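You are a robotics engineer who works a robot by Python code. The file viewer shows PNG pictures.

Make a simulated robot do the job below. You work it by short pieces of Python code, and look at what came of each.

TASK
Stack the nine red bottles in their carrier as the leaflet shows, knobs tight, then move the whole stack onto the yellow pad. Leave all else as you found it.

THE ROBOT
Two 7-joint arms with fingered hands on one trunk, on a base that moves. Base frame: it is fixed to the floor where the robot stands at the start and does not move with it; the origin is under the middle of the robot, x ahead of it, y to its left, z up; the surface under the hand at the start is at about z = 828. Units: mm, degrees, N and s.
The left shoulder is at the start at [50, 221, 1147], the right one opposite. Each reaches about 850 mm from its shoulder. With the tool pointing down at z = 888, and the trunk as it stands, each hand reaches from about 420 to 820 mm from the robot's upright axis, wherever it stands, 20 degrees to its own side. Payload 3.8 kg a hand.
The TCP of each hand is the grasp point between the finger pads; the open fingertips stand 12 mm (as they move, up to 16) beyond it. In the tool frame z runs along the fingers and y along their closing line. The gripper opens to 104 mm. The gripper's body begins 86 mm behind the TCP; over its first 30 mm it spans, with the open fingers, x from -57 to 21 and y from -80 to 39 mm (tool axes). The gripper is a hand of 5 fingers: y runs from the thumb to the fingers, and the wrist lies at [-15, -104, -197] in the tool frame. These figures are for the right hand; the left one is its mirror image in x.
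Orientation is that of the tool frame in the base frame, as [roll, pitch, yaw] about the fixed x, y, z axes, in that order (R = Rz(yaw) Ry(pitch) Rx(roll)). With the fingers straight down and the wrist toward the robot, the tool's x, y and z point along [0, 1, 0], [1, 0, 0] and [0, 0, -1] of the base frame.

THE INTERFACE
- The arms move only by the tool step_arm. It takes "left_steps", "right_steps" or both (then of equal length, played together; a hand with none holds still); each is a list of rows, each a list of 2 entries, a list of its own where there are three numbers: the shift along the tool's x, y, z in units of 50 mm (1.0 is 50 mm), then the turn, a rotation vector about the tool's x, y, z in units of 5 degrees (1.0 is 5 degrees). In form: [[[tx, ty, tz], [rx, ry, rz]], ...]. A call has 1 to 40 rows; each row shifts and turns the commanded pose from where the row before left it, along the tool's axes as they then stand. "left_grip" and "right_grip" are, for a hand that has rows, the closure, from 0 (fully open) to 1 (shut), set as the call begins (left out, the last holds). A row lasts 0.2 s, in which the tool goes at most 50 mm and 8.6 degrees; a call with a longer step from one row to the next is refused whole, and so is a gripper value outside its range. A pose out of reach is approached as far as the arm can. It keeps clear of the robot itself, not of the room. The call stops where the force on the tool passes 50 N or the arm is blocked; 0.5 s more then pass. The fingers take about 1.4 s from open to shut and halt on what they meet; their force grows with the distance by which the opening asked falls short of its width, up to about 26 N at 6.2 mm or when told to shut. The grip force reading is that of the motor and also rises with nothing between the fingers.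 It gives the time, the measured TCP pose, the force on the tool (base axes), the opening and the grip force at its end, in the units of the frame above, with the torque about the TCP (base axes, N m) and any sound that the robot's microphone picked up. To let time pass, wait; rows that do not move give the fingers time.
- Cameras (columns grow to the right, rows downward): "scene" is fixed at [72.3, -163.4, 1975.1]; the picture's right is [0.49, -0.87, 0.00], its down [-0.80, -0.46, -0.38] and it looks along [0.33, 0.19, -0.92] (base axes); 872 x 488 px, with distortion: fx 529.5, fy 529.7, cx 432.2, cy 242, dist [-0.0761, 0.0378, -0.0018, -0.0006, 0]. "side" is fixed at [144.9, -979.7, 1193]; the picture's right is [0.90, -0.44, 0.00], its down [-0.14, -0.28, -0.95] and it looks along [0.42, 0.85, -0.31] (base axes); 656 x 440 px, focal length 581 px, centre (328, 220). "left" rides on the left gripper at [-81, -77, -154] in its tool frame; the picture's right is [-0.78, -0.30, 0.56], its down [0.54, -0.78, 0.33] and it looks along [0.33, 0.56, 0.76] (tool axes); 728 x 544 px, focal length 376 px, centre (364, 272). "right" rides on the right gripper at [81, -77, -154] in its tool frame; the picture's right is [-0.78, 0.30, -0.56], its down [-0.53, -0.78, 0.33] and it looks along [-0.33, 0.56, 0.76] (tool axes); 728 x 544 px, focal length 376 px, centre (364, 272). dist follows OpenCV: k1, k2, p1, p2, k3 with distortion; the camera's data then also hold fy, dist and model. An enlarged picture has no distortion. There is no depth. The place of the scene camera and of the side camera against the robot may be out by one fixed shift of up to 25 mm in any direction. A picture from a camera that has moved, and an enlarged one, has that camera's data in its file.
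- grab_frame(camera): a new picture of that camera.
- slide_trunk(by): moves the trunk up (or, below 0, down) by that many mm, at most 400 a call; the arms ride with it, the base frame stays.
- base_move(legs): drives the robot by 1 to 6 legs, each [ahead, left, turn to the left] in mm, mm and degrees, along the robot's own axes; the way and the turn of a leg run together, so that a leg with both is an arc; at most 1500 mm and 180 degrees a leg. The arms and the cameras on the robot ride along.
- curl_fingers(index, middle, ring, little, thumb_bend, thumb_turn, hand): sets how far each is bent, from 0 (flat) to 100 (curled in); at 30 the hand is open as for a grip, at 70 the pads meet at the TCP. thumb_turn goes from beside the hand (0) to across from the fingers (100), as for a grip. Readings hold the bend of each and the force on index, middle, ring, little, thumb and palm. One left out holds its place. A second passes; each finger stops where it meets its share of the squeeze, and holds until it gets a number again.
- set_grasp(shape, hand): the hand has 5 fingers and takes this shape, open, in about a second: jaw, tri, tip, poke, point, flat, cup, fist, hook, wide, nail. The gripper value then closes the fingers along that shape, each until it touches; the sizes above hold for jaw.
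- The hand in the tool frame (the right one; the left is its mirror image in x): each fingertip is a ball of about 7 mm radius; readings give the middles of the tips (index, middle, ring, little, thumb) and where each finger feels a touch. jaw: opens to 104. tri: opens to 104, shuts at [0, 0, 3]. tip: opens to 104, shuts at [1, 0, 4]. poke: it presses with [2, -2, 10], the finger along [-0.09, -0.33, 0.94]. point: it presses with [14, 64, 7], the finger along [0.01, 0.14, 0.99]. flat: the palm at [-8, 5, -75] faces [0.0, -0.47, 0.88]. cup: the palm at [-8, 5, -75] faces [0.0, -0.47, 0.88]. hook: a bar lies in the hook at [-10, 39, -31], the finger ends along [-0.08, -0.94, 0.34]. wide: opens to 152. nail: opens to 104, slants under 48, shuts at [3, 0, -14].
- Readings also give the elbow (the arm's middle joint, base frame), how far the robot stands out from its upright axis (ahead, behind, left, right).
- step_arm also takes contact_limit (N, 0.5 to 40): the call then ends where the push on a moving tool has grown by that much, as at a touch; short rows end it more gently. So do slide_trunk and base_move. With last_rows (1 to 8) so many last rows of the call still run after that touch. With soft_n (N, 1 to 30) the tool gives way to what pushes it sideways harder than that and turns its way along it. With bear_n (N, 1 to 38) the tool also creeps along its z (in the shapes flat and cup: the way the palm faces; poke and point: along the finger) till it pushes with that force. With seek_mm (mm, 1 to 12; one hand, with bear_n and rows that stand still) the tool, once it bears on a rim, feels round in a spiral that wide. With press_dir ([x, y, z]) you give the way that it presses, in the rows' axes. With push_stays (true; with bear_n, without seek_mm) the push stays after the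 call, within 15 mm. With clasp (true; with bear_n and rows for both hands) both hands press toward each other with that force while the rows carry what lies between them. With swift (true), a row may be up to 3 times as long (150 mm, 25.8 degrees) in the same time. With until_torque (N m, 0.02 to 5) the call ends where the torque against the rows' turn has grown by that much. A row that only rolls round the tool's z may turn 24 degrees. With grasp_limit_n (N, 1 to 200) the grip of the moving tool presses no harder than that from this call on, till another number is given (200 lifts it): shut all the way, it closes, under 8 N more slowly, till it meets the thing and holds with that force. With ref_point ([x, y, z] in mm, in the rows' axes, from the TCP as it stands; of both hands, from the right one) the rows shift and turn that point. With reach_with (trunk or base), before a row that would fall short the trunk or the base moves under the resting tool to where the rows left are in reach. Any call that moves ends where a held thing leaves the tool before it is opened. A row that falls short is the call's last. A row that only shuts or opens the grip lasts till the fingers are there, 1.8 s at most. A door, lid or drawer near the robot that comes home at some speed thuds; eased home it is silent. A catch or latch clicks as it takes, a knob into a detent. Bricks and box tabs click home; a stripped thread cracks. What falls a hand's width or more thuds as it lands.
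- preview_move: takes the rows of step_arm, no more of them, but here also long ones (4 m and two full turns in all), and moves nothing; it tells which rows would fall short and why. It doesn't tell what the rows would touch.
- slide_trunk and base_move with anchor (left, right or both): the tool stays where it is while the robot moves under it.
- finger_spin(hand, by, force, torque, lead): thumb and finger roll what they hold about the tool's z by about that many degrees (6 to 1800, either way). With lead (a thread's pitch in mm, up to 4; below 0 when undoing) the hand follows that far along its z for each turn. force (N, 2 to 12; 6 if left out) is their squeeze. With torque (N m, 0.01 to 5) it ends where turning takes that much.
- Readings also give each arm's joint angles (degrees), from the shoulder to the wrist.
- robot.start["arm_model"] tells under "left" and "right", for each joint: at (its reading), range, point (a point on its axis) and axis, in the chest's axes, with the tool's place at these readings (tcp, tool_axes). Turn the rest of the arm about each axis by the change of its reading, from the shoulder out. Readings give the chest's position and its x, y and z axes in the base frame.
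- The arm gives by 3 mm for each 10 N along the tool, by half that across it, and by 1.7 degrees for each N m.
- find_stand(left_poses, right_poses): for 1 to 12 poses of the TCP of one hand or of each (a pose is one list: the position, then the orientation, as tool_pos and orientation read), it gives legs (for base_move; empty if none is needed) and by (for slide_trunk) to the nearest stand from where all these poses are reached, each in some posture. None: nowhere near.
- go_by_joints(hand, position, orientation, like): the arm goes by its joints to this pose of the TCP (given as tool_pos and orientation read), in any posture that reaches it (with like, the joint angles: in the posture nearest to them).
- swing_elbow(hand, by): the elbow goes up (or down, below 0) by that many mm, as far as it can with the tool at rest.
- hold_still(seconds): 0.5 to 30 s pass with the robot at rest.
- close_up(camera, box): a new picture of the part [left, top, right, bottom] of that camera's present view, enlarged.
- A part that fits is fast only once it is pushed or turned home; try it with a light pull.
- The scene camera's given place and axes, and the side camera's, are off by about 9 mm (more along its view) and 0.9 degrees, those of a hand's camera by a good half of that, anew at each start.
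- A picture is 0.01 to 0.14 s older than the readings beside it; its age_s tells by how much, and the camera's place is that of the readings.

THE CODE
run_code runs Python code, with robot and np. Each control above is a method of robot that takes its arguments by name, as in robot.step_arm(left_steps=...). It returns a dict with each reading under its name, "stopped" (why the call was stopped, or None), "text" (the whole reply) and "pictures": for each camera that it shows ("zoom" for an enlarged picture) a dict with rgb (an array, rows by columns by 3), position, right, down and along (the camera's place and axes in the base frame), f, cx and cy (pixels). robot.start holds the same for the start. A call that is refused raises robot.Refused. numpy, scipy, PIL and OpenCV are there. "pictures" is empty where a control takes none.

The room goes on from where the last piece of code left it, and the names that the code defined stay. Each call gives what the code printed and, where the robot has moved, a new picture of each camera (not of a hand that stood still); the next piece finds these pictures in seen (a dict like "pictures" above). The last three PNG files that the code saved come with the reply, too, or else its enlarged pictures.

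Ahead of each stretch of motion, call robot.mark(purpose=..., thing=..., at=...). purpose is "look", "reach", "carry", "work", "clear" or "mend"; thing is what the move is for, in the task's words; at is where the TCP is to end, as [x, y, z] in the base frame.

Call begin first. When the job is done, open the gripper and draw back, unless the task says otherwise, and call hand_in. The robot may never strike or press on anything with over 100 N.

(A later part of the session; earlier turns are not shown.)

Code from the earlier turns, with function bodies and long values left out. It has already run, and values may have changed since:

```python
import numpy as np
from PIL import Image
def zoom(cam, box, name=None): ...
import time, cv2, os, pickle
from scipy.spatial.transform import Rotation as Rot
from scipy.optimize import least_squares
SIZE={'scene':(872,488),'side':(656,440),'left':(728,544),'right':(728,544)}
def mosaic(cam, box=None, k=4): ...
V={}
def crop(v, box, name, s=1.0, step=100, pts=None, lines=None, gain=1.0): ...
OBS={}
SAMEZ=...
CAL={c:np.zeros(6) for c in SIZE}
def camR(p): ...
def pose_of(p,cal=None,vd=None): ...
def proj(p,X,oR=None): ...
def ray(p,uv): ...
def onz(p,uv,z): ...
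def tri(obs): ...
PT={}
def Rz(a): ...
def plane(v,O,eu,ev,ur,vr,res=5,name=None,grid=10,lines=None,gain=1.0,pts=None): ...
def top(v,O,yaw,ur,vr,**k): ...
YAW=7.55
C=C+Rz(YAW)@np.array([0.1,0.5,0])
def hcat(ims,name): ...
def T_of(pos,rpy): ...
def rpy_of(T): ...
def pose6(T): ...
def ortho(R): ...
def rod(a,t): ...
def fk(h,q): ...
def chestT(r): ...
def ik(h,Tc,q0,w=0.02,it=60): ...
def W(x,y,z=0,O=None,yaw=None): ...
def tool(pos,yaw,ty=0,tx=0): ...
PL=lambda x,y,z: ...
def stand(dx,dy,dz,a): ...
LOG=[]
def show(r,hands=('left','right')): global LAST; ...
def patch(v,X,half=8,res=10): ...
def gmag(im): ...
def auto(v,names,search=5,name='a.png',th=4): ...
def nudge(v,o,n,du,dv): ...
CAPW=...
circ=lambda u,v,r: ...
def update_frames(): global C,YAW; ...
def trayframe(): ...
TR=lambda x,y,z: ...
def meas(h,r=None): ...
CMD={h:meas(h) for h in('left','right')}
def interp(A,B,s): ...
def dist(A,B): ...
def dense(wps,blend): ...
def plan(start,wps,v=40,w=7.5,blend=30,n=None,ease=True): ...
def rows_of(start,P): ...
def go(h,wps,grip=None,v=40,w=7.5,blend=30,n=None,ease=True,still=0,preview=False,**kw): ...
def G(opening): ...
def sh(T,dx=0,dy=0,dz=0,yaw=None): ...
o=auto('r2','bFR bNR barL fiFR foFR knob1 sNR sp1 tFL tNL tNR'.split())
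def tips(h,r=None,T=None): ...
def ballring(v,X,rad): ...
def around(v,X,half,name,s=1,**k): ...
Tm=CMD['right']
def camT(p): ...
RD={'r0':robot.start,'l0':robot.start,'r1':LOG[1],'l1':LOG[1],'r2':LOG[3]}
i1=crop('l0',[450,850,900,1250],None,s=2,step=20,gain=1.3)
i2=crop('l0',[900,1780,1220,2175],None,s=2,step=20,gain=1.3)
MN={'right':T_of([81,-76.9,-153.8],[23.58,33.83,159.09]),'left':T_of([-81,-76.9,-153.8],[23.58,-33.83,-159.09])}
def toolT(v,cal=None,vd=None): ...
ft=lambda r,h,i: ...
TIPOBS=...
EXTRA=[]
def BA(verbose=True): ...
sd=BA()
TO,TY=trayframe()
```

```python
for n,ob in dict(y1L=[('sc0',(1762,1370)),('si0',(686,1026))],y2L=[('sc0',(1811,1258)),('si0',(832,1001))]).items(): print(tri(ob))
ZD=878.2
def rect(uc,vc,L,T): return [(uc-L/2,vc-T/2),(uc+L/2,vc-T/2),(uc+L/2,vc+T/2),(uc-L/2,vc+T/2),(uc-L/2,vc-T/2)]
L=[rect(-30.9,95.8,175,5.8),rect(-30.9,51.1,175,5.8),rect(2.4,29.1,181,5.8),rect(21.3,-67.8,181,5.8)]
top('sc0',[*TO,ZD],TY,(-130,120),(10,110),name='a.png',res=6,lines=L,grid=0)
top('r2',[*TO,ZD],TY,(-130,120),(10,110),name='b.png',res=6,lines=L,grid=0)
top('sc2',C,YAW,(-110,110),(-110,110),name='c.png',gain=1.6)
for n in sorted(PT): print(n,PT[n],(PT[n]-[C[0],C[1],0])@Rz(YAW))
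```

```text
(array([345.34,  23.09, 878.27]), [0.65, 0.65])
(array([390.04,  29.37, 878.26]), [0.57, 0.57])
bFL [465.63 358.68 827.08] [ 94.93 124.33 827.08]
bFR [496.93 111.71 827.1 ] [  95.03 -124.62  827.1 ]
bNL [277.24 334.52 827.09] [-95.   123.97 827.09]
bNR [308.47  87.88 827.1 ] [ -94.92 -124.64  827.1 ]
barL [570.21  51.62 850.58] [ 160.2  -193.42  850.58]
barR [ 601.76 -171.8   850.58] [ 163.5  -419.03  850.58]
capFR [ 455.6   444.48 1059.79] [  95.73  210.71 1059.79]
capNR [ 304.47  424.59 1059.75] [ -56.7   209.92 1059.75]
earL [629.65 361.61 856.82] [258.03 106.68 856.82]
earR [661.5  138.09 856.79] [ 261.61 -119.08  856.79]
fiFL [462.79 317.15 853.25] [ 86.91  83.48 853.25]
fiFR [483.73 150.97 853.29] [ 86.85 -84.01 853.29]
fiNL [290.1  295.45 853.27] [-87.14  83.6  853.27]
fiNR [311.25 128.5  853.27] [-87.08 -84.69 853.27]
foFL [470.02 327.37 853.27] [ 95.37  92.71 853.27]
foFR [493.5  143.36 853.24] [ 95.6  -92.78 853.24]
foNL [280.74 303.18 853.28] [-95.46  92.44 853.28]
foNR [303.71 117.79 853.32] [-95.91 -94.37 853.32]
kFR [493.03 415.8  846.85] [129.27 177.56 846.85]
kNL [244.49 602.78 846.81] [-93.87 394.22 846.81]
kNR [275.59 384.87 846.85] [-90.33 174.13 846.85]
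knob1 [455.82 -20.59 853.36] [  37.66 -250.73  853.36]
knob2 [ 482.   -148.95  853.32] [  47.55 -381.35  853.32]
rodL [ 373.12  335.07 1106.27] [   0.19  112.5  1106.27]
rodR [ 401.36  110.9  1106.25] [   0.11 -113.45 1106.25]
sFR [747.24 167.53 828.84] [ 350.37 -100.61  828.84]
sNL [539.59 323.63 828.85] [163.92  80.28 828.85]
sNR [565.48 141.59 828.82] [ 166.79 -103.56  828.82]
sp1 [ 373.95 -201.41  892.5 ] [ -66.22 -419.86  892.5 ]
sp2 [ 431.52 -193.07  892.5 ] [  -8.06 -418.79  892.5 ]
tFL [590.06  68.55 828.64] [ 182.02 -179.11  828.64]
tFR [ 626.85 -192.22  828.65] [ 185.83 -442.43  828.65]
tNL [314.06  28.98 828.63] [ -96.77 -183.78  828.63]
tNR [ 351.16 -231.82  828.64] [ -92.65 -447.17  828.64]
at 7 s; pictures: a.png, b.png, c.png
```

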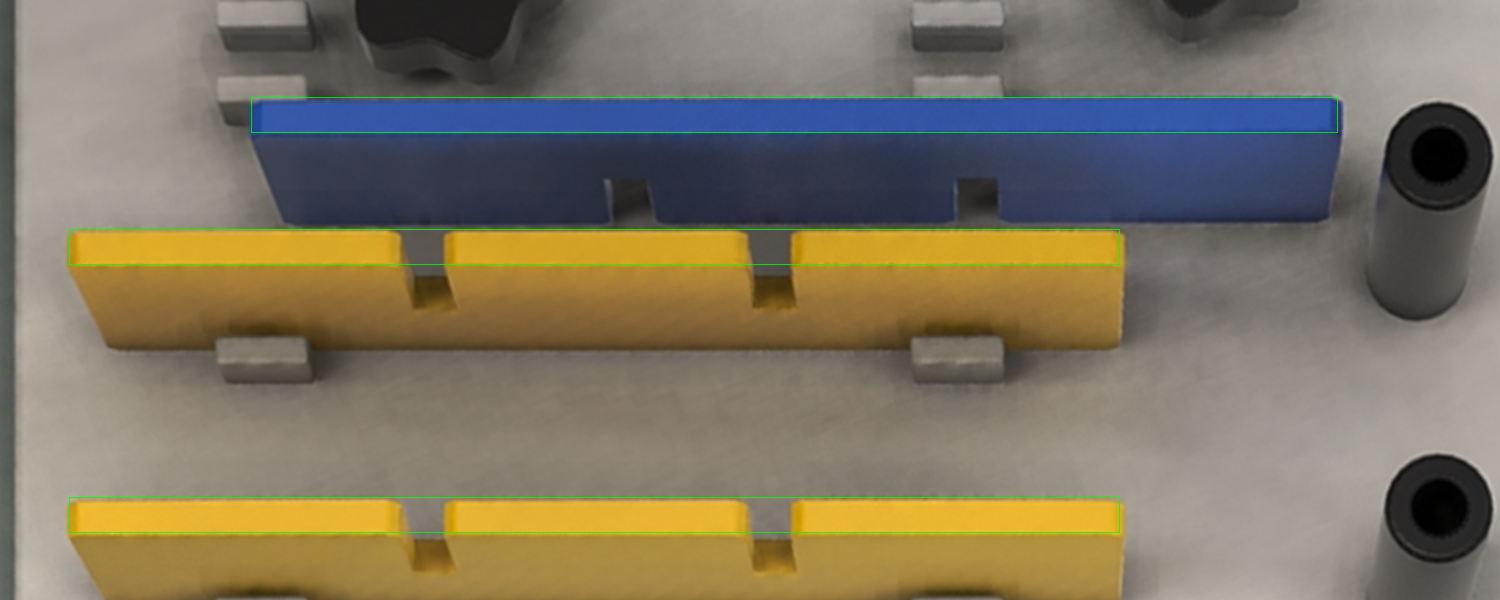

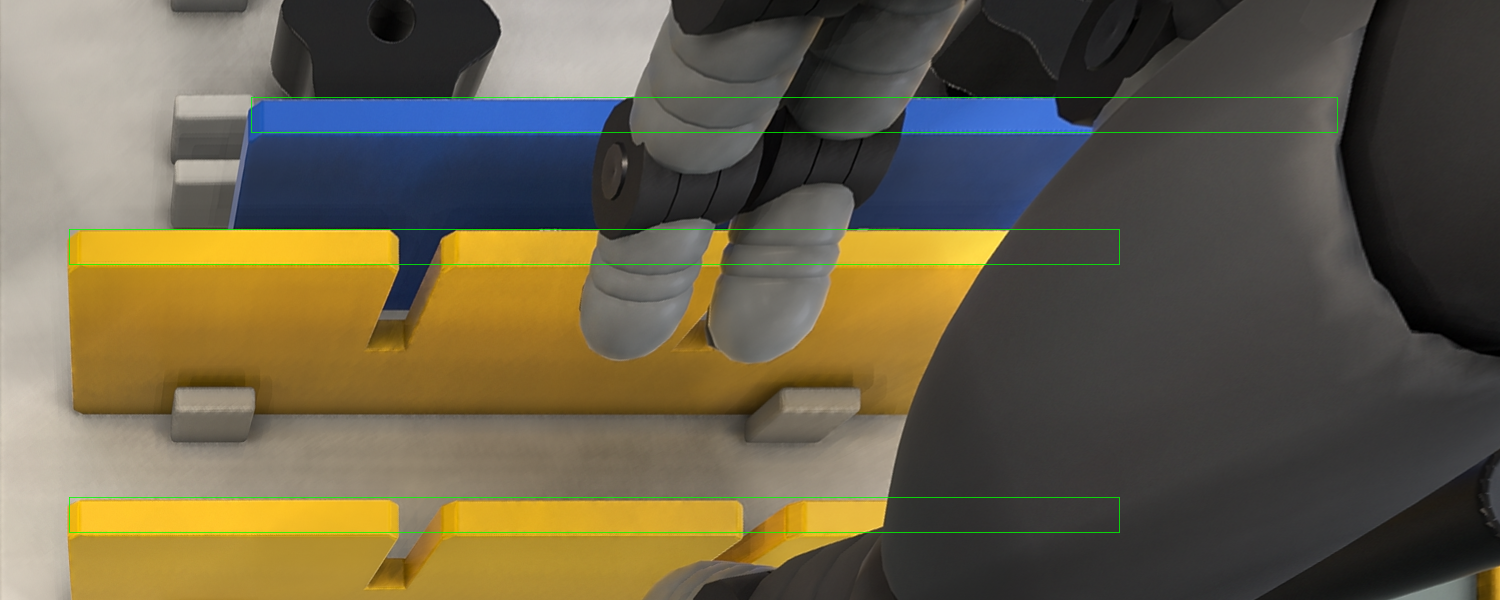

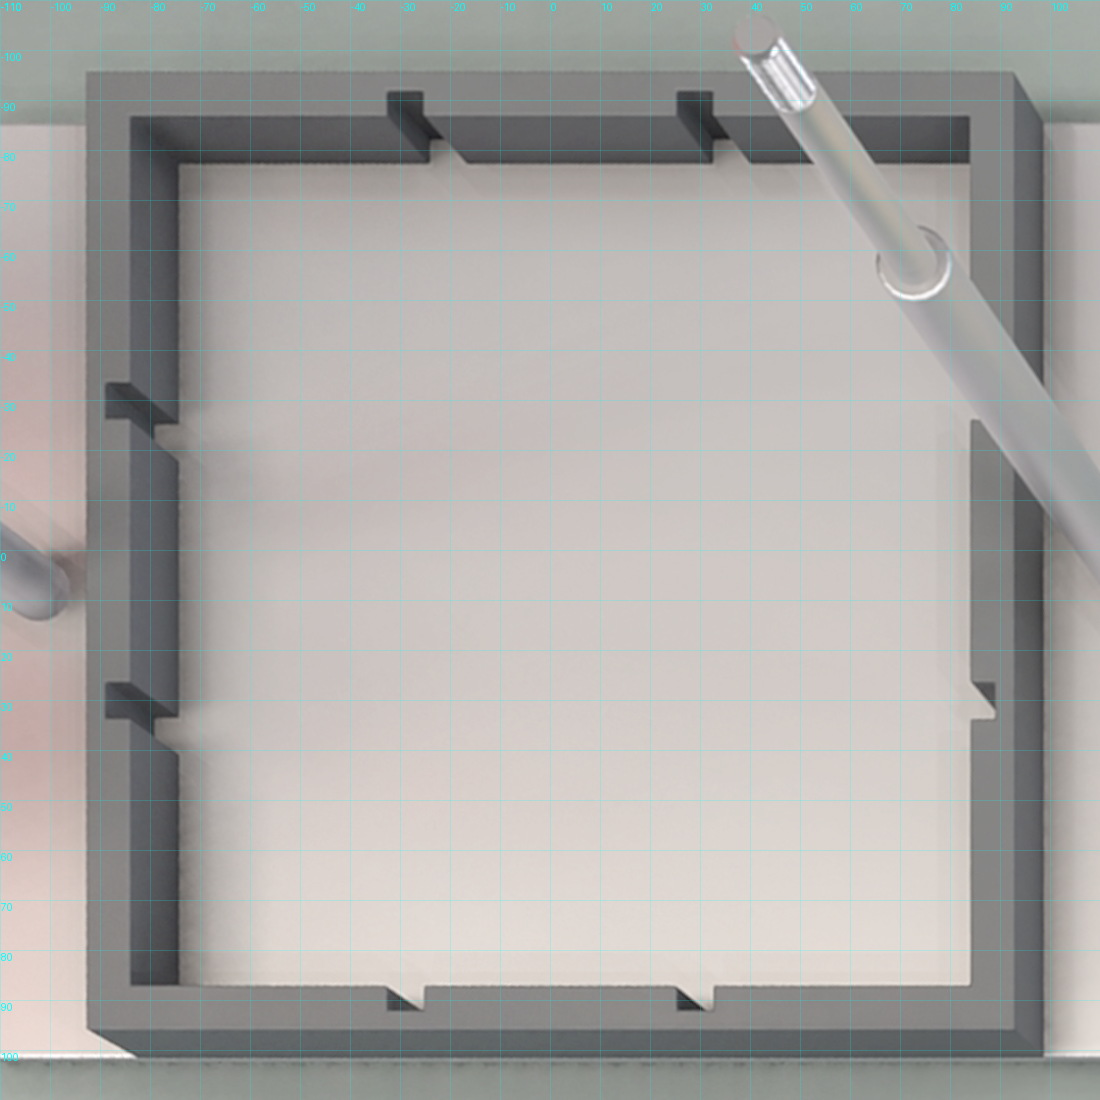

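```python
C=W(0,-0.2,C[2])
CMD['right']=toolT('r2')
Y1=tool(TR(-96.1,30.4,868),TY,0,-4)
robot.mark(purpose="reach",thing="first yellow divider",at=list(Y1[:3,3]))
r=go('right',[sh(Y1,dz=28),Y1],grip=G(15),v=14,blend=12,contact_limit=6)
print(r['right_fingertips'])
if not r['stopped']:
    r=go('right',[],grip=1,still=1,grasp_limit_n=20); print(r['right_fingertips'])
```

```text
t 9.4 stopped: None
  right [356.1, -63.1, 868.7] [176.5, 0.2, 98.5] F [0.5, 0.6, 0.7] M [0.01, 0.05, 0.02] gap 17.0 gf 0.0 ff [0.0, 0.0, 0.0, 0.0, 0.1, 0.0] q [70.1, 71.8, -93.0, 129.4, -154.2, 59.2, -103.6]
   ["right joints allow a turn about the tool's z of: [310.0, -40.0]"]
   rows 6 meas-cmd [-0.53 -0.13  0.7 ] [-0.27  0.47  0.37]
[[8.5, 14.8, 4.4], [-8.9, 15.0, 3.6], [-24.8, -7.3, -55.4], [-37.0, -7.8, -61.7], [0.1, -15.8, 2.7]]
t 10.9 stopped: None
  right [356.2, -63.4, 868.6] [176.4, 0.1, 98.5] F [0.0, 0.2, 0.0] M [0.01, -0.01, 0.01] gap 3.7 gf 20.0 ff [8.7, 9.5, 0.1, 0.0, 17.9, 0.0] q [70.1, 71.8, -93.0, 129.4, -154.3, 59.2, -103.6]
   ["right joints allow a turn about the tool's z of: [310.0, -40.0]"]
   rows 1 meas-cmd [-0.43 -0.43  0.6 ] [-0.16  0.38  0.37]
[[7.2, 8.3, 3.7], [-9.4, 7.4, 2.5], [-24.5, -6.6, -61.0], [-36.4, -6.4, -66.2], [0.3, -6.7, 2.2]]
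at 11 s; pictures: scene, right, side
```

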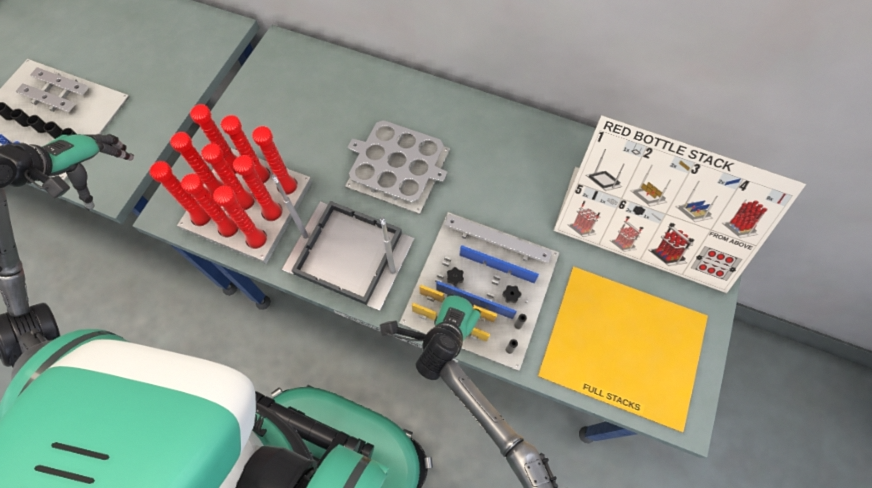

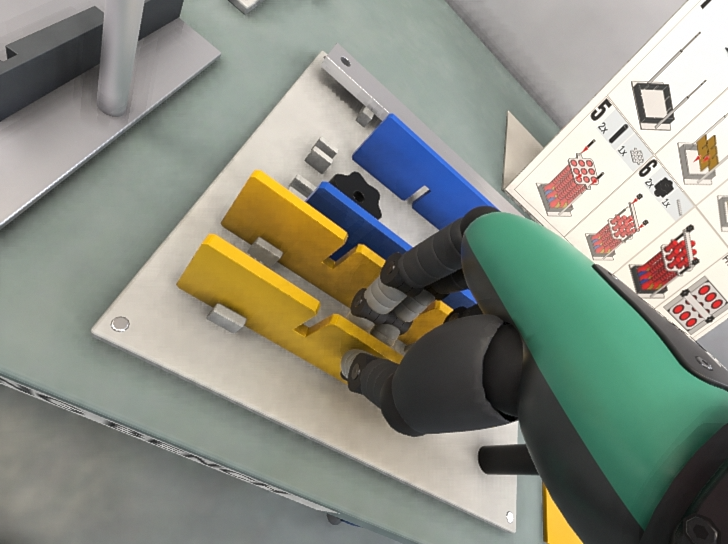

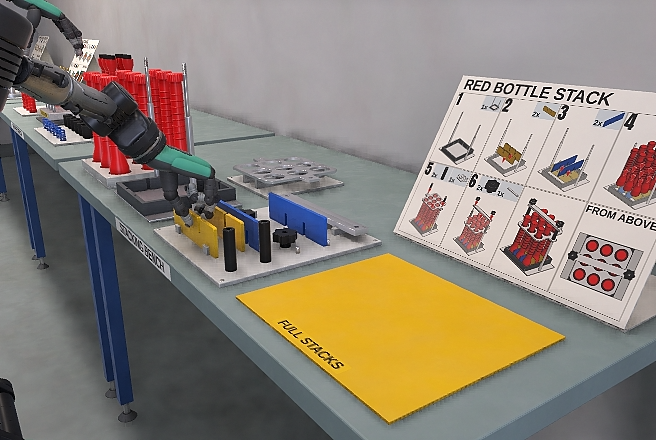

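```python
def pnp(v,obs,P=None):
    """fit the pose correction of one hand view to known points"""
    p=V[v]; X=np.array([(P or PT)[n] for n in obs]); uv=np.array(list(obs.values()))
    f=lambda d:np.r_[(proj(p,X,pose_of(p,None,d))-uv).ravel(),d/np.array([1.1,1.1,1.1,.12,.12,.12])]
    s=least_squares(f,np.zeros(6),loss='soft_l1',f_scale=1.5); p['vd']=s.x
    print(v,'vd',s.x,{n:np.round(e,1).tolist() for n,e in zip(obs,proj(p,X)-uv)})
    return toolT(v)
def capsule(a,b,r,r2=None):
    a=np.array(a,float);b=np.array(b,float); n=max(2,int(np.linalg.norm(b-a)/(0.6*r))+1); r2=r if r2 is None else r2
    return [[*(a+(b-a)*s),r+(r2-r)*s] for s in np.linspace(0,1,n)]
def handmodel(h,opening=6,shape='tri'):
    S={}; y=7+opening/2; e=opening/104
    f=[]
    for x in ([8.5,-8.5] if shape=='tri' else [8.5]):
        pip=(x,34+e*22,-29-e*8); dip=(x,y+15-e*13,-8-e*7)
        f+=capsule((x,27,-68),pip,9.5)+capsule(pip,dip,8.5)+capsule(dip,(x,y,4),8)
    S['fingers']=f; f=[]
    for x in ([-26,-42] if shape=='tri' else [-8.5,-26,-42]):
        f+=capsule((x,27,-68),(x,28,-30),9.5)+capsule((x,28,-30),(x,4,-30),8.5)+capsule((x,4,-30),(x,-7,-58),8)
    S['curled']=f
    S['thumb']=capsule((3,-48,-105),(0,-33-e*12,-52),20,14)+capsule((0,-33-e*12,-52),(0,-y-12+e*8,-18),10)+capsule((0,-y-12+e*8,-18),(0,-y,2),8.5)
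    f=[]
    for x in (6,-15,-40): f+=capsule((x,20,-76),(x,-50,-122),16,20)
    S['palm']=f
    S['wrist']=capsule((-15,-62,-141),(-15,-104,-197),38,48)
    S['camera']=[[88,-84,-165,28]]+capsule((-15,-78,-163),(88,-84,-165),14)
    S={k:np.array(v,float) for k,v in S.items()}
    if h=='left':
        for v in S.values(): v[:,0]*=-1
    return S
def obstacles():
    O={}
    for n in('rodL','rodR'): O[n]=(PT[n][:2],827,1010,6.5); O[n+'up']=(PT[n][:2],1010,1106.5,4)
    O.update(BOT); return O
def cyl_dist(S,o):
    c,z0,z1,r=o; dr=np.linalg.norm(S[:,:2]-c,axis=1)-r; dz=np.maximum(z0-S[:,2],S[:,2]-z1)
    return np.where((dr>0)&(dz>0),np.hypot(dr,dz),np.maximum(dr,dz))-S[:,3]
def check(h,P,opening=6,held=None,shape='tri',skip=(),arm=True,lim=25,q0=None,CH=None):
    S=handmodel(h,opening,shape)
    if held is not None: S['held']=np.array(held,float)
    O={k:v for k,v in obstacles().items() if not k.startswith(tuple(skip))} if skip else obstacles(); best={}
    CH=chestT(LAST) if CH is None else CH; Ci=np.linalg.inv(CH); q=np.array(LAST[h+'_joint angles'] if q0 is None else q0); mg=99
    PP=[P[0]]+[interp(a,b,s) for a,b in zip(P[:-1],P[1:]) for s in(1/3,2/3,1)]
    for i,T in enumerate(PP):
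        Sw={k:np.c_[v[:,:3]@T[:3,:3].T+T[:3,3],v[:,3]] for k,v in S.items()}
        if arm and i%3==0:
            q,err,m,J=ik(h,Ci@T,q,w=0.01,it=14); mg=min(mg,m if err<1.5 else -err); J=J@CH[:3,:3].T+CH[:3,3]
            Sw['forearm']=np.array(capsule(J[5],J[3],45,40))
        for k,v in Sw.items():
            for n,o in O.items():
                d=cyl_dist(v,o).min()
                if d<lim and d<best.get((k,n),(99,))[0]: best[(k,n)]=(round(float(d),1),round(i/3,1))
    print('  check',h,'rows',len(P),'joint margin %.0f'%mg,'q_end',np.round(q),sorted([(d,k) for k,d in best.items()])[:8])
    return q
CAP={n:onz('sc1',proj('sc1',np.zeros(3)+[400,400,1060]),1061) for n in []}
RK=lambda x,y:np.array([0,0])
V['r3']=mosaic('right',[60,20,540,544],4)
V['si3']=mosaic('side',[150,150,259,250],6)
o=auto('r3','bFR barL tNL tNR sNR'.split())
around('si3',Y1[:3,3]+[0,0,15],(220,200),'b.png',s=2.5,gain=1.4,step=0)
top('sc1',[C[0],C[1],1061],YAW,(-400,-170),(-130,100),name='c.png',res=4.5,lines=[circ(-y*1.005,-x*1.005,19.5) for x,y in CAPW.values()]);
```

```text
at 11 s; pictures: a.png, b.png, c.png
```

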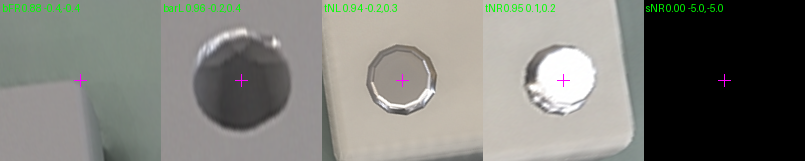

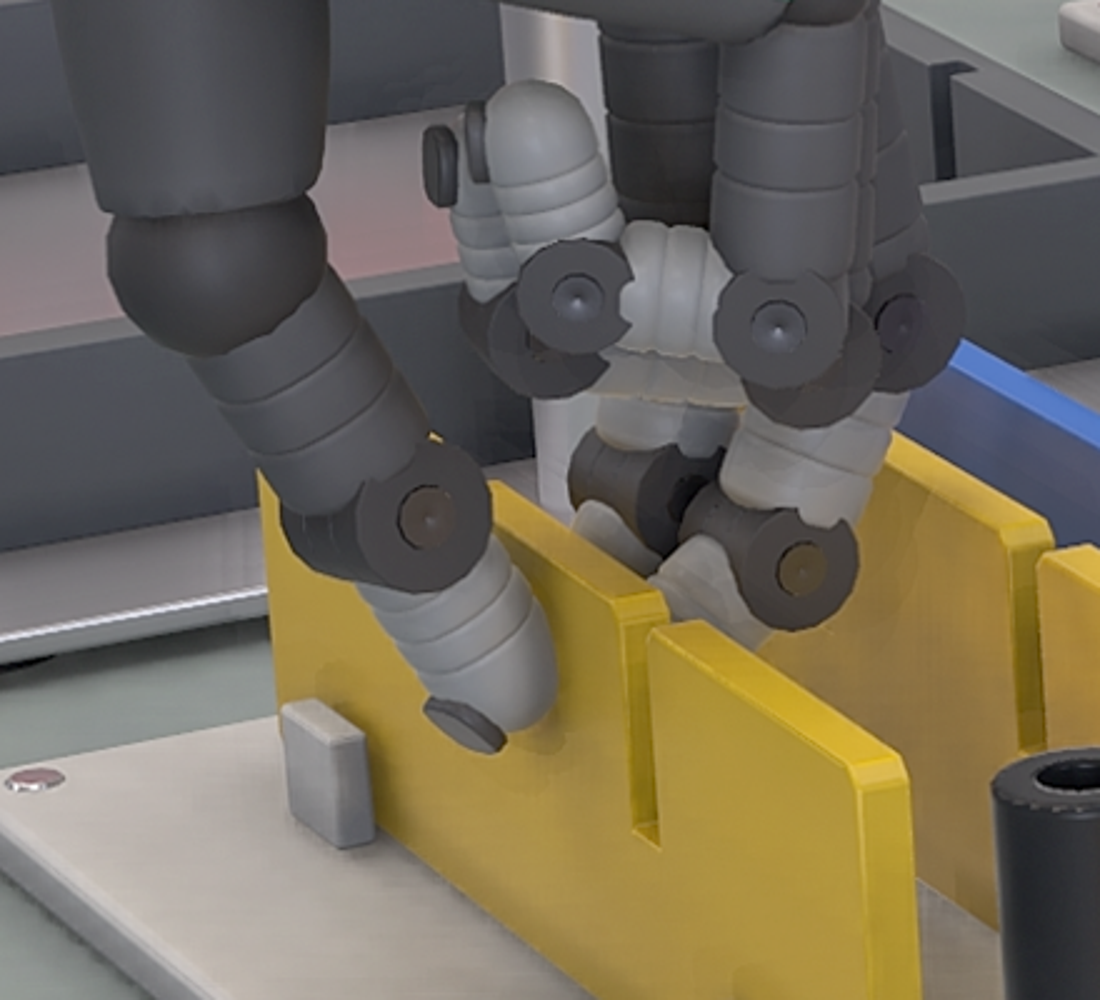

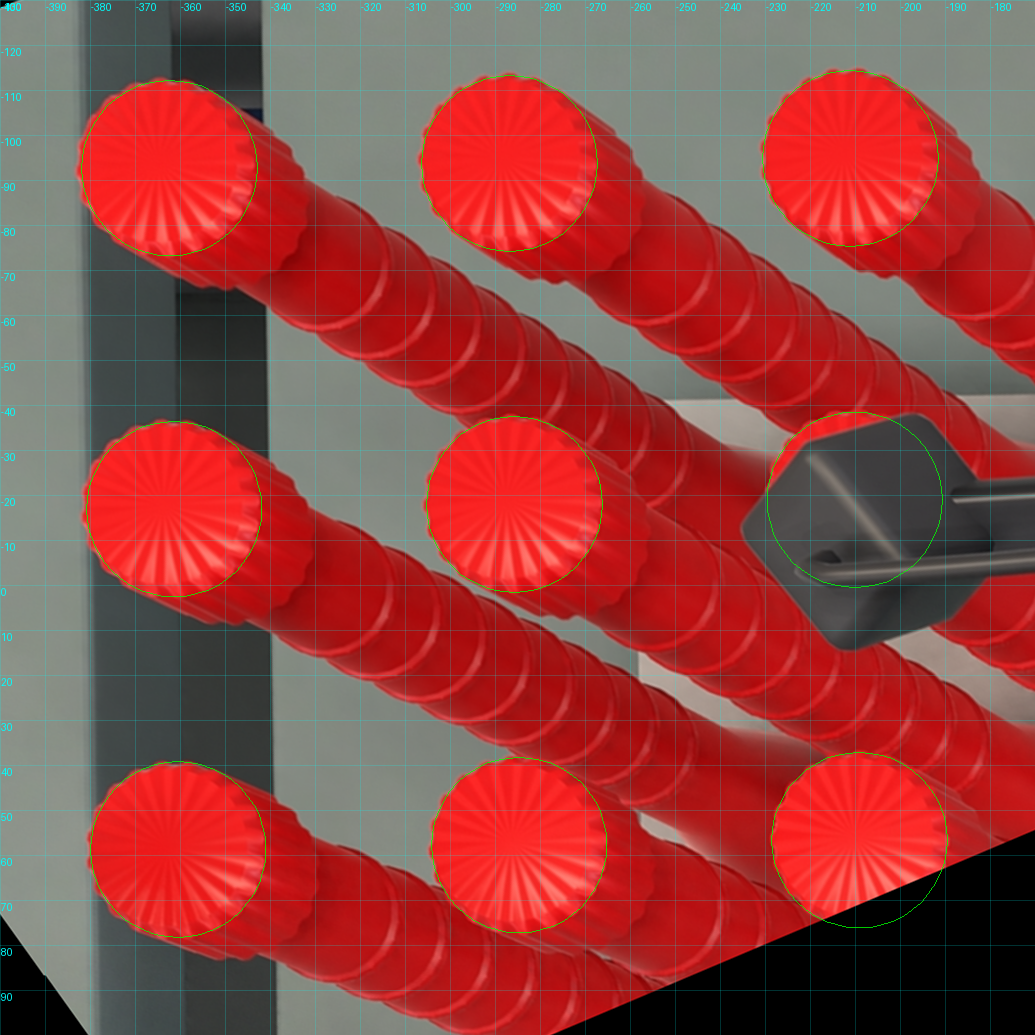

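```python
CAP={n:W(x*1.005,y*1.005+0.3,1061) for n,(x,y) in CAPW.items()}
BOT={'bot'+n:(c[:2],828,1061,20) for n,c in CAP.items()}
o.pop('sNR');o.pop('bFR'); CMD['right']=pnp('r3',o); print(CMD['right'][:3,3],rpy_of(CMD['right']))
def frame(pos,yaw): T=np.eye(4);T[:3,:3]=Rz(yaw);T[:3,3]=pos;return T
inv=np.linalg.inv
OBJ=inv(CMD['right'])@frame(TR(-96.1,30.4,ZD),TY)
def divS(OBJ,L=176):
    S=[[0,y,z,4] for y in np.linspace(-L/2+3,L/2-3,24) for z in(-4,-25,-46)]; S=np.array(S,float)
    S[:,:3]=S[:,:3]@OBJ[:3,:3].T+OBJ[:3,3]; return S
at=lambda x,y,z,a=0:frame(W(x,y,z),YAW+a)@inv(OBJ)
wps=[sh(CMD['right'],dz=52),at(-76,-200,932),at(-76,0,932),at(30,0,928),at(30,0,909)]
P=go('right',wps,blend=[25,40,40,15],preview=True)
check('right',P,held=divS(OBJ));
```

```text
r3 vd [ 0.23 -0.25 -0.15  0.02 -0.03 -0.01] {'barL': [0.0, -0.1], 'tNL': [0.1, 0.0], 'tNR': [-0.1, 0.0]}
[356.   -62.72 868.19] [176.38   0.19  98.42]
13 every row is in reach
right fingertips at the last pose, as now bent (base frame): [[425.0, 234.0, 896.0], [427.0, 218.0, 897.0], [410.0, 200.0, 960.0], [411.0, 189.0, 965.0], [411.0, 225.0, 897.0]]
  check right rows 13 joint margin 9 q_end [  94.   10. -109.   89. -134.   69.  -86.] [((17.2, 10.0), ('held', 'rodL')), ((17.8, 10.0), ('held', 'rodR'))]
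at 11 s; pictures: scene, side
```

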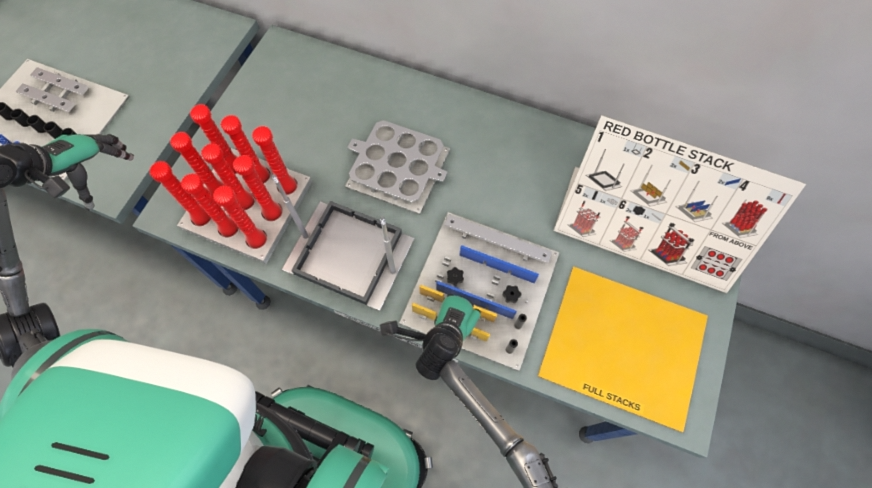

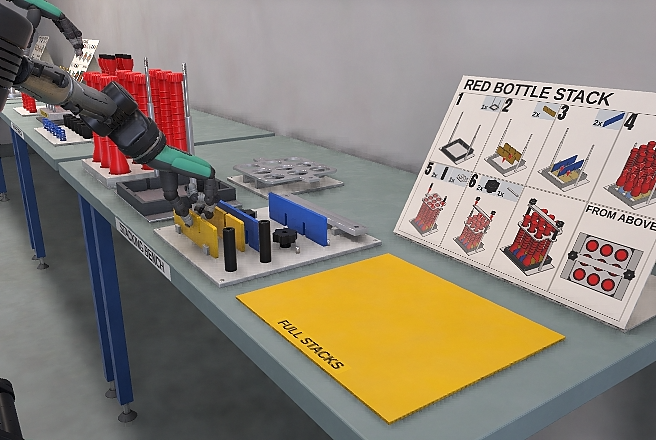

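```python
robot.mark(purpose="carry",thing="first yellow divider",at=list(at(30,0,877)[:3,3]))
r=go('right',wps,v=28,blend=[25,40,35,15]); print(r['right_fingertips'],r['right_elbow'])
V['r4']=mosaic('right',[60,20,540,544],4)
V['si4']=mosaic('side',[110,140,245,225],6)
V['sc4']=mosaic('scene',[275,195,420,315],6)
o=auto('r4','bFL bFR bNR fiFL fiFR fiNL fiNR foFL foFR foNL foNR sNL sNR earL earR tFL barL'.split())
Image.fromarray(V['sc4']['rgb']).save('b.png');Image.fromarray(V['si4']['rgb']).save('c.png')
```

```text
t 14.8 stopped: None
  right [418.3, 225.9, 901.1] [176.1, -0.1, 97.2] F [-0.2, -0.1, -1.6] M [0.01, 0.0, 0.02] gap 1.3 gf 19.7 ff [8.0, 9.8, 0.1, 0.1, 17.8, 0.0] q [77.2, 13.2, -89.1, 89.7, -147.8, 79.2, -97.8]
   ["right joints allow a turn about the tool's z of: [80.0, -60.0]"]
   rows 17 meas-cmd [ 2.1  -1.36  2.11] [ 0.33 -0.24 -0.29]
[[9.0, 7.0, 3.7], [-8.2, 7.1, 2.9], [-25.6, -3.7, -65.4], [-37.7, -6.0, -69.7], [0.9, -8.6, 3.9]] [240.5, -123.3, 1118.1]
at 15 s; pictures: scene, right, side, a.png, b.png, c.png
```

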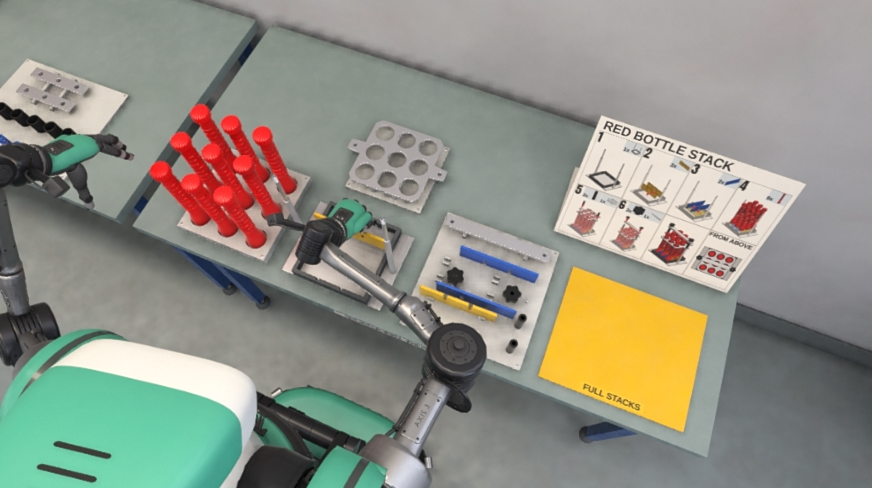

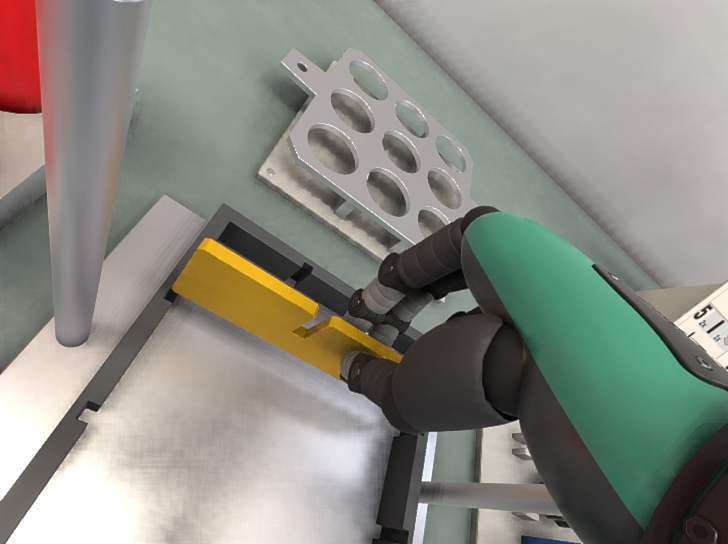

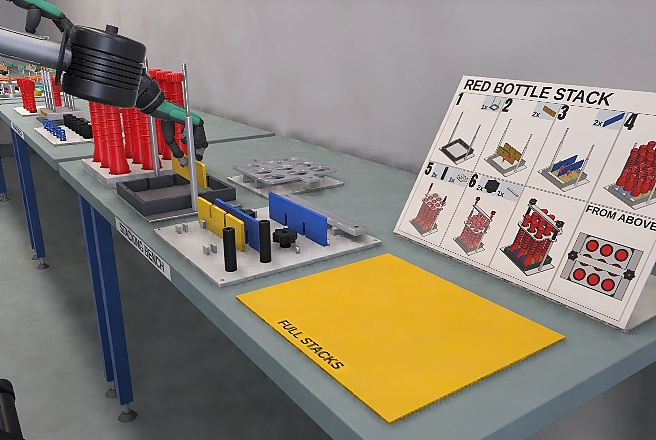

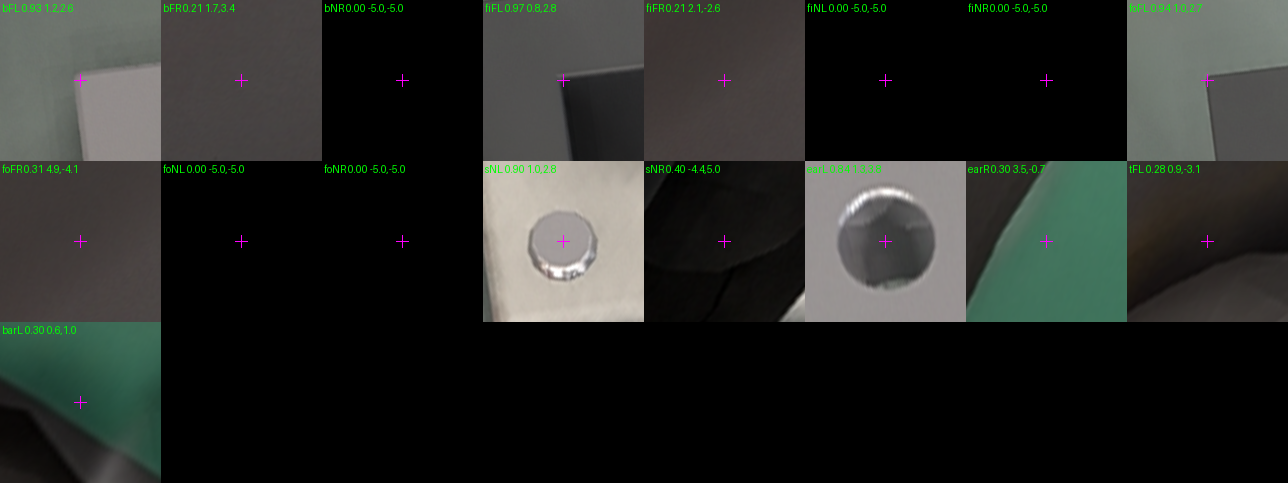

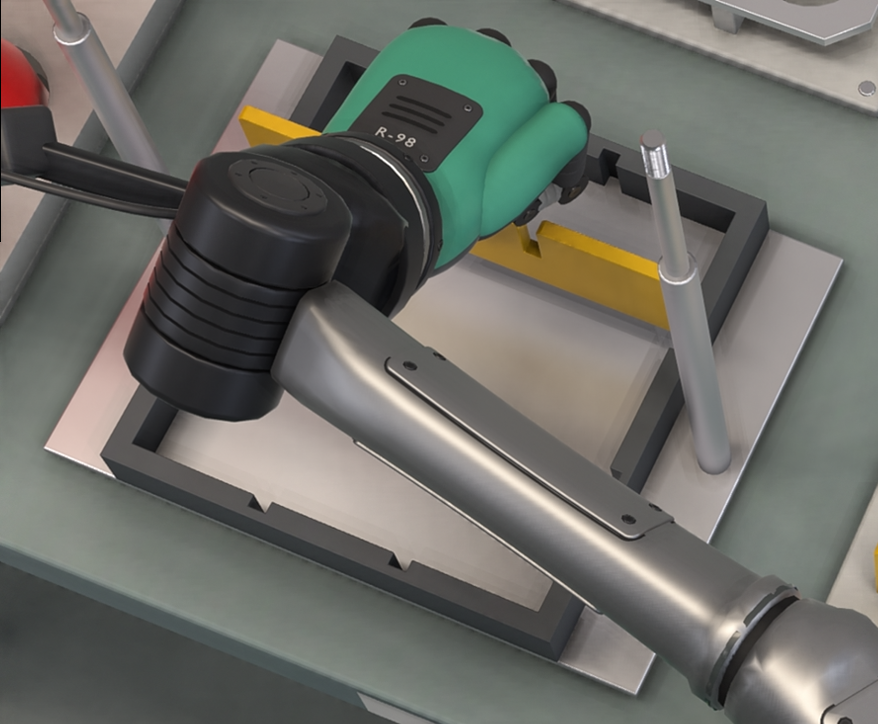

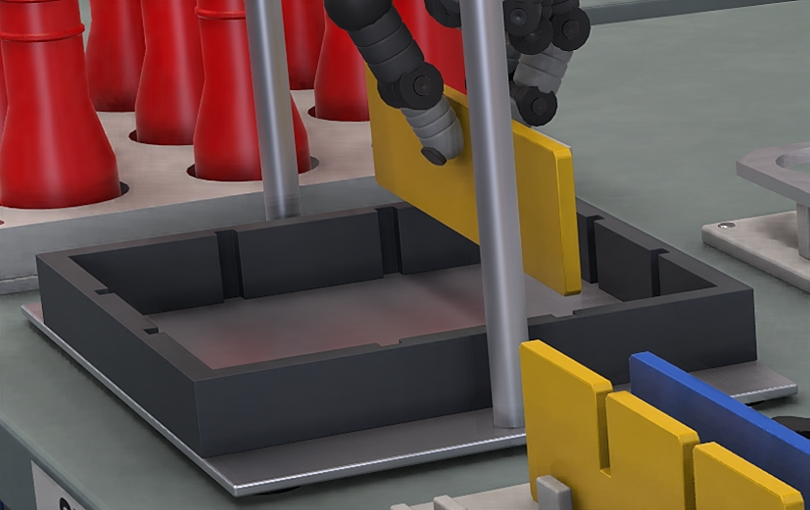

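```python
from scipy.ndimage import map_coordinates
def samples(segs,step=2.0):
    X=[];D=[];N=[]
    for s in segs:
        a,b=np.array(s[0],float),np.array(s[1],float); L=np.linalg.norm(b-a); n=max(1,int(L/step))
        for t in (np.arange(n)+0.5)/n:
            X.append(a+(b-a)*t);D.append((b-a)/L);N.append(s[2] if len(s)>2 else [[0,0,1],[0,0,1]])
    return np.array(X),np.array(D),np.array(N,float)
def blurred(p):
    if 'bl' not in p: p['bl']=cv2.GaussianBlur(np.sqrt(p['rgb'].astype(np.float32))*16,(0,0),1.0)
    return p['bl']
def colmask(c,col):
    r,g,b=c[...,0],c[...,1],c[...,2]
    if col=='y': return (r>b*1.3)&(g>b*1.2)
    if col=='b': return (b>r*1.25)
    if col=='r': return (r>g*1.35)&(r>b*1.35)
    if col=='k': return (c.max(-1)<165)&(c.max(-1)-c.min(-1)<28)
    return np.ones(r.shape,bool)
def match(p,Xw,Dw,Nw,rad,col=None,thr=1.5,oR=None):
    o,R=pose_of(p) if oR is None else oR
    vis=(np.einsum('nkj,nj->nk',Nw,o-Xw).max(1)>0)&((Xw-o)@R[:,2]>20)
    q=proj(p,Xw,(o,R)); t=proj(p,Xw+Dw*0.5,(o,R))-q; t/=np.linalg.norm(t,axis=1)[:,None]+1e-9; n=np.c_[-t[:,1],t[:,0]]
    H,Wd=p['rgb'].shape[:2]; vis&=(q[:,0]>rad+8)&(q[:,0]<Wd-rad-8)&(q[:,1]>rad+8)&(q[:,1]<H-rad-8)
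    s=np.arange(-rad-4,rad+4.01,0.5); im=blurred(p); prof=0
    for k in(-2,0,2):
        Q=(q[:,None]+s[None,:,None]*n[:,None]+k*t[:,None]).astype(np.float32)
        prof=prof+cv2.remap(im,Q[...,0],Q[...,1],cv2.INTER_LINEAR)/3
    g=np.linalg.norm(np.gradient(prof,0.5,axis=1),axis=2); gw=g*np.exp(-0.5*(s/(rad*0.9))**2); gw[:,:8]=0;gw[:,-8:]=0
    gw[:,1:-1]*=(g[:,1:-1]>=g[:,:-2])&(g[:,1:-1]>=g[:,2:])
    i=np.clip(gw.argmax(1),7,len(s)-8); a=np.arange(len(q))
    den=g[a,i-1]-2*g[a,i]+g[a,i+1]; off=s[i]+0.25*(g[a,i-1]-g[a,i+1])/np.where(np.abs(den)>1e-6,den,-1)
    ok=vis&(gw[a,i]>thr)&(prof.min((1,2))>1)
    if col: ok&=colmask(prof[a,i-7],col)|colmask(prof[a,i+7],col)
    return ok,q+off[:,None]*n,n
def dT(T,d):
    U=T.copy(); U[:3,3]+=d[:3]; U[:3,:3]=Rot.from_rotvec(np.radians(d[3:])).as_matrix()@T[:3,:3]; return U
def xf(T,X,D,N): return X@T[:3,:3].T+T[:3,3],D@T[:3,:3].T,N@T[:3,:3].T
def fitobj(views,segs,T0,col=None,rads=(3,2,1.2,0.8),prior=(5,5,5,3,3,3),step=2.0,verbose=True,thr=1.5):
    """rads in mm"""
    X,D,N=samples(segs,step); d=np.zeros(6)
    for rm in rads:
        M=[]
        for v in views:
            p=V[v]; oR=pose_of(p); sc=p['f']/np.linalg.norm(T0[:3,3]-oR[0])
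            ok,m,n=match(p,*xf(dT(T0,d),X,D,N),max(2.0,round(rm*sc)),col,thr); M.append((p,oR,ok,m[ok],n[ok],sc))
        def res(d):
            T=dT(T0,d); Xw=X@T[:3,:3].T+T[:3,3]
            return np.concatenate([((proj(p,Xw[ok],oR)-m)*n).sum(1)/sc/(rm*0.25) for p,oR,ok,m,n,sc in M]+[d/np.array(prior)])
        s=least_squares(res,d,loss='cauchy'); d=s.x
    if verbose:
        k=0;out=[]
        for v,m in zip(views,M):
            e=s.fun[k:k+m[2].sum()]*rm*0.25;k+=m[2].sum(); out.append('%s n=%d med=%.2f'%(v,len(e),np.median(np.abs(e)) if len(e) else 0))
        print('  fit',out,'d',d)
    return dT(T0,d)
def fitview(v,models,obs=None,rads=(4,2.5,1.5,0.8),vd0=None):
    """pose correction of a hand view from edges of things at known places"""
    p=V[v]; parts=[xf(T,*samples(s)) for s,T in models]; X,D,N=[np.concatenate([q[i] for q in parts]) for i in range(3)]
    d=p.get('vd',np.zeros(6)) if vd0 is None else vd0
    obs=obs or {}; XP=np.array([PT[n] for n in obs]).reshape(-1,3); UV=np.array(list(obs.values())).reshape(-1,2)
    for rm in rads:
        oR=pose_of(p,None,d); sc=p['f']/np.median(np.linalg.norm(X-oR[0],axis=1))
        ok,m,n=match(p,X,D,N,max(2.0,round(rm*sc)),None,2.0,oR)
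        def res(d):
            oR=pose_of(p,None,d)
            return np.r_[((proj(p,X[ok],oR)-m[ok])*n[ok]).sum(1)/sc/(rm*0.25),((proj(p,XP,oR)-UV)/0.7).ravel(),d/np.array([1.1,1.1,1.1,.12,.12,.12])]
        s=least_squares(res,d,loss='cauchy'); d=s.x
    p['vd']=d; print('  view',v,'vd',d,'n',ok.sum(),'med %.2f'%np.median(np.abs(s.fun[:ok.sum()])*rm*0.25))
    return toolT(v)
def poly(pts,z): return [((*a,z),(*b,z)) for a,b in zip(pts,pts[1:]+pts[:1])]
def carrier_segs():
    a,b=86.95,84.0; gx,gy=30.0,29.05; w=3.62; dp=5.05
    inner=[(a,b),(a,gy+w),(a+dp,gy+w),(a+dp,gy-w),(a,gy-w),(a,-gy+w),(a+dp,-gy+w),(a+dp,-gy-w),(a,-gy-w),(a,-b),(gx+w,-b),(gx+w,-b-dp),(gx-w,-b-dp),(gx-w,-b),(-gx+w,-b),(-gx+w,-b-dp),(-gx-w,-b-dp),(-gx-w,-b)]
    inner+= [(-x,-y) for x,y in inner]
    return poly(inner,0)+poly([(95.7,92.8),(95.7,-92.8),(-95.7,-92.8),(-95.7,92.8)],0)
CARS=carrier_segs()
def box_segs(hx,hy,z0,z1,m=2):
    S=[]
    for sx in(-1,1):
        for z,nz in((z1,1),(z0,-1)): S.append(((sx*hx,-hy+m,z),(sx*hx,hy-m,z),[[sx,0,0],[0,0,nz]]))
        for sy in(-1,1): S.append(((sx*hx,sy*hy,z0+m),(sx*hx,sy*hy,z1-m),[[sx,0,0],[0,sy,0]]))
    return S
def div_segs(L,slot,up):
    S=box_segs(2.8,L/2,-50,0)
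    for c in(-slot,slot):
        for s in(-1,1):
            for sx in(-1,1): S.append(((sx*2.8,c+s*3.6,-23 if up else -48),(sx*2.8,c+s*3.6,-3 if up else -27),[[sx,0,0],[sx,0,0]]))
    return S
YS=div_segs(176.1,29.05,True); BS=div_segs(182,30,False)
def overlay(v,models,X,half,s=1.0,gain=1.2):
    p=V[v]; o=pose_of(p)[0]; L=[]
    for segs,T in models:
        for sg in segs:
            a,b=[T[:3,:3]@np.array(q,float)+T[:3,3] for q in sg[:2]]
            if len(sg)>2 and ((np.array(sg[2])@T[:3,:3].T)@(o-a)).max()<0: continue
            L.append([tuple(proj(p,a)),tuple(proj(p,b))])
    return around(v,np.array(X),half,None,s=s,lines=L,step=0,gain=gain)
def rel(T,ref=None):
    M=inv(TC if ref is None else ref)@T; return np.r_[M[:3,3],Rot.from_matrix(M[:3,:3]).as_euler('xyz',degrees=True)]
TC=frame(C,YAW)
TC=fitobj(['sc2','si0','r1'],CARS,TC,rads=(1.5,1,0.8),prior=(1,1,.3,.01,.01,.5)); print(TC[:3,3],rpy_of(TC))
C=TC[:3,3].copy(); YAW=rpy_of(TC)[2]
o={n:o[n] for n in 'bFL fiFL foFL sNL earL'.split()}
pnp('r4',o); CMD['right']=fitview('r4',[(CARS,TC)],o,rads=(1.5,1,0.8)); print(CMD['right'][:3,3],rpy_of(CMD['right']))
TD=CMD['right']@OBJ; print('predicted',rel(TD))
TD=fitobj(['r4','si4','sc4'],YS,TD,'y'); print('fitted',rel(TD))
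hcat([overlay('r4',[(CARS,TC),(YS,TD)],TD[:3,3]+[0,45,-25],(520,450))],'a.png')
hcat([overlay('si4',[(CARS,TC),(YS,TD)],TD[:3,3]+[0,0,-25],(170,170),2.5),overlay('sc4',[(CARS,TC),(YS,TD)],TD[:3,3]+[0,0,-25],(280,200),1.6)],'b.png');
```

```text
fit ['sc2 n=707 med=0.09', 'si0 n=708 med=0.08', 'r1 n=728 med=0.12'] d [-0.01  0.22  0.04  0.03 -0.08  0.01]
[387.04 223.46 853.31] [ 0.02 -0.08  7.21]
r4 vd [ 1.81  0.53  1.08  0.05 -0.02  0.03] {'bFL': [-0.3, -0.3], 'fiFL': [1.1, -0.1], 'foFL': [-0.2, -0.1], 'sNL': [-0.6, 0.5], 'earL': [0.0, -0.1]}
  view r4 vd [ 1.94  1.34  0.16 -0.14 -0.14  0.02] n 323 med 0.05
[418.3  226.8  900.71] [175.87   0.16  97.1 ]
predicted [32.   -0.93 57.37  0.02 -0.43 -0.4 ]
  fit ['r4 n=189 med=0.08', 'si4 n=201 med=0.12', 'sc4 n=150 med=0.11'] d [-0.65 -0.16  0.35  1.36 -0.19  1.25]
fitted [31.34 -1.01 57.72  1.34 -0.79  0.83]
at 15 s; pictures: a.png, b.png
```

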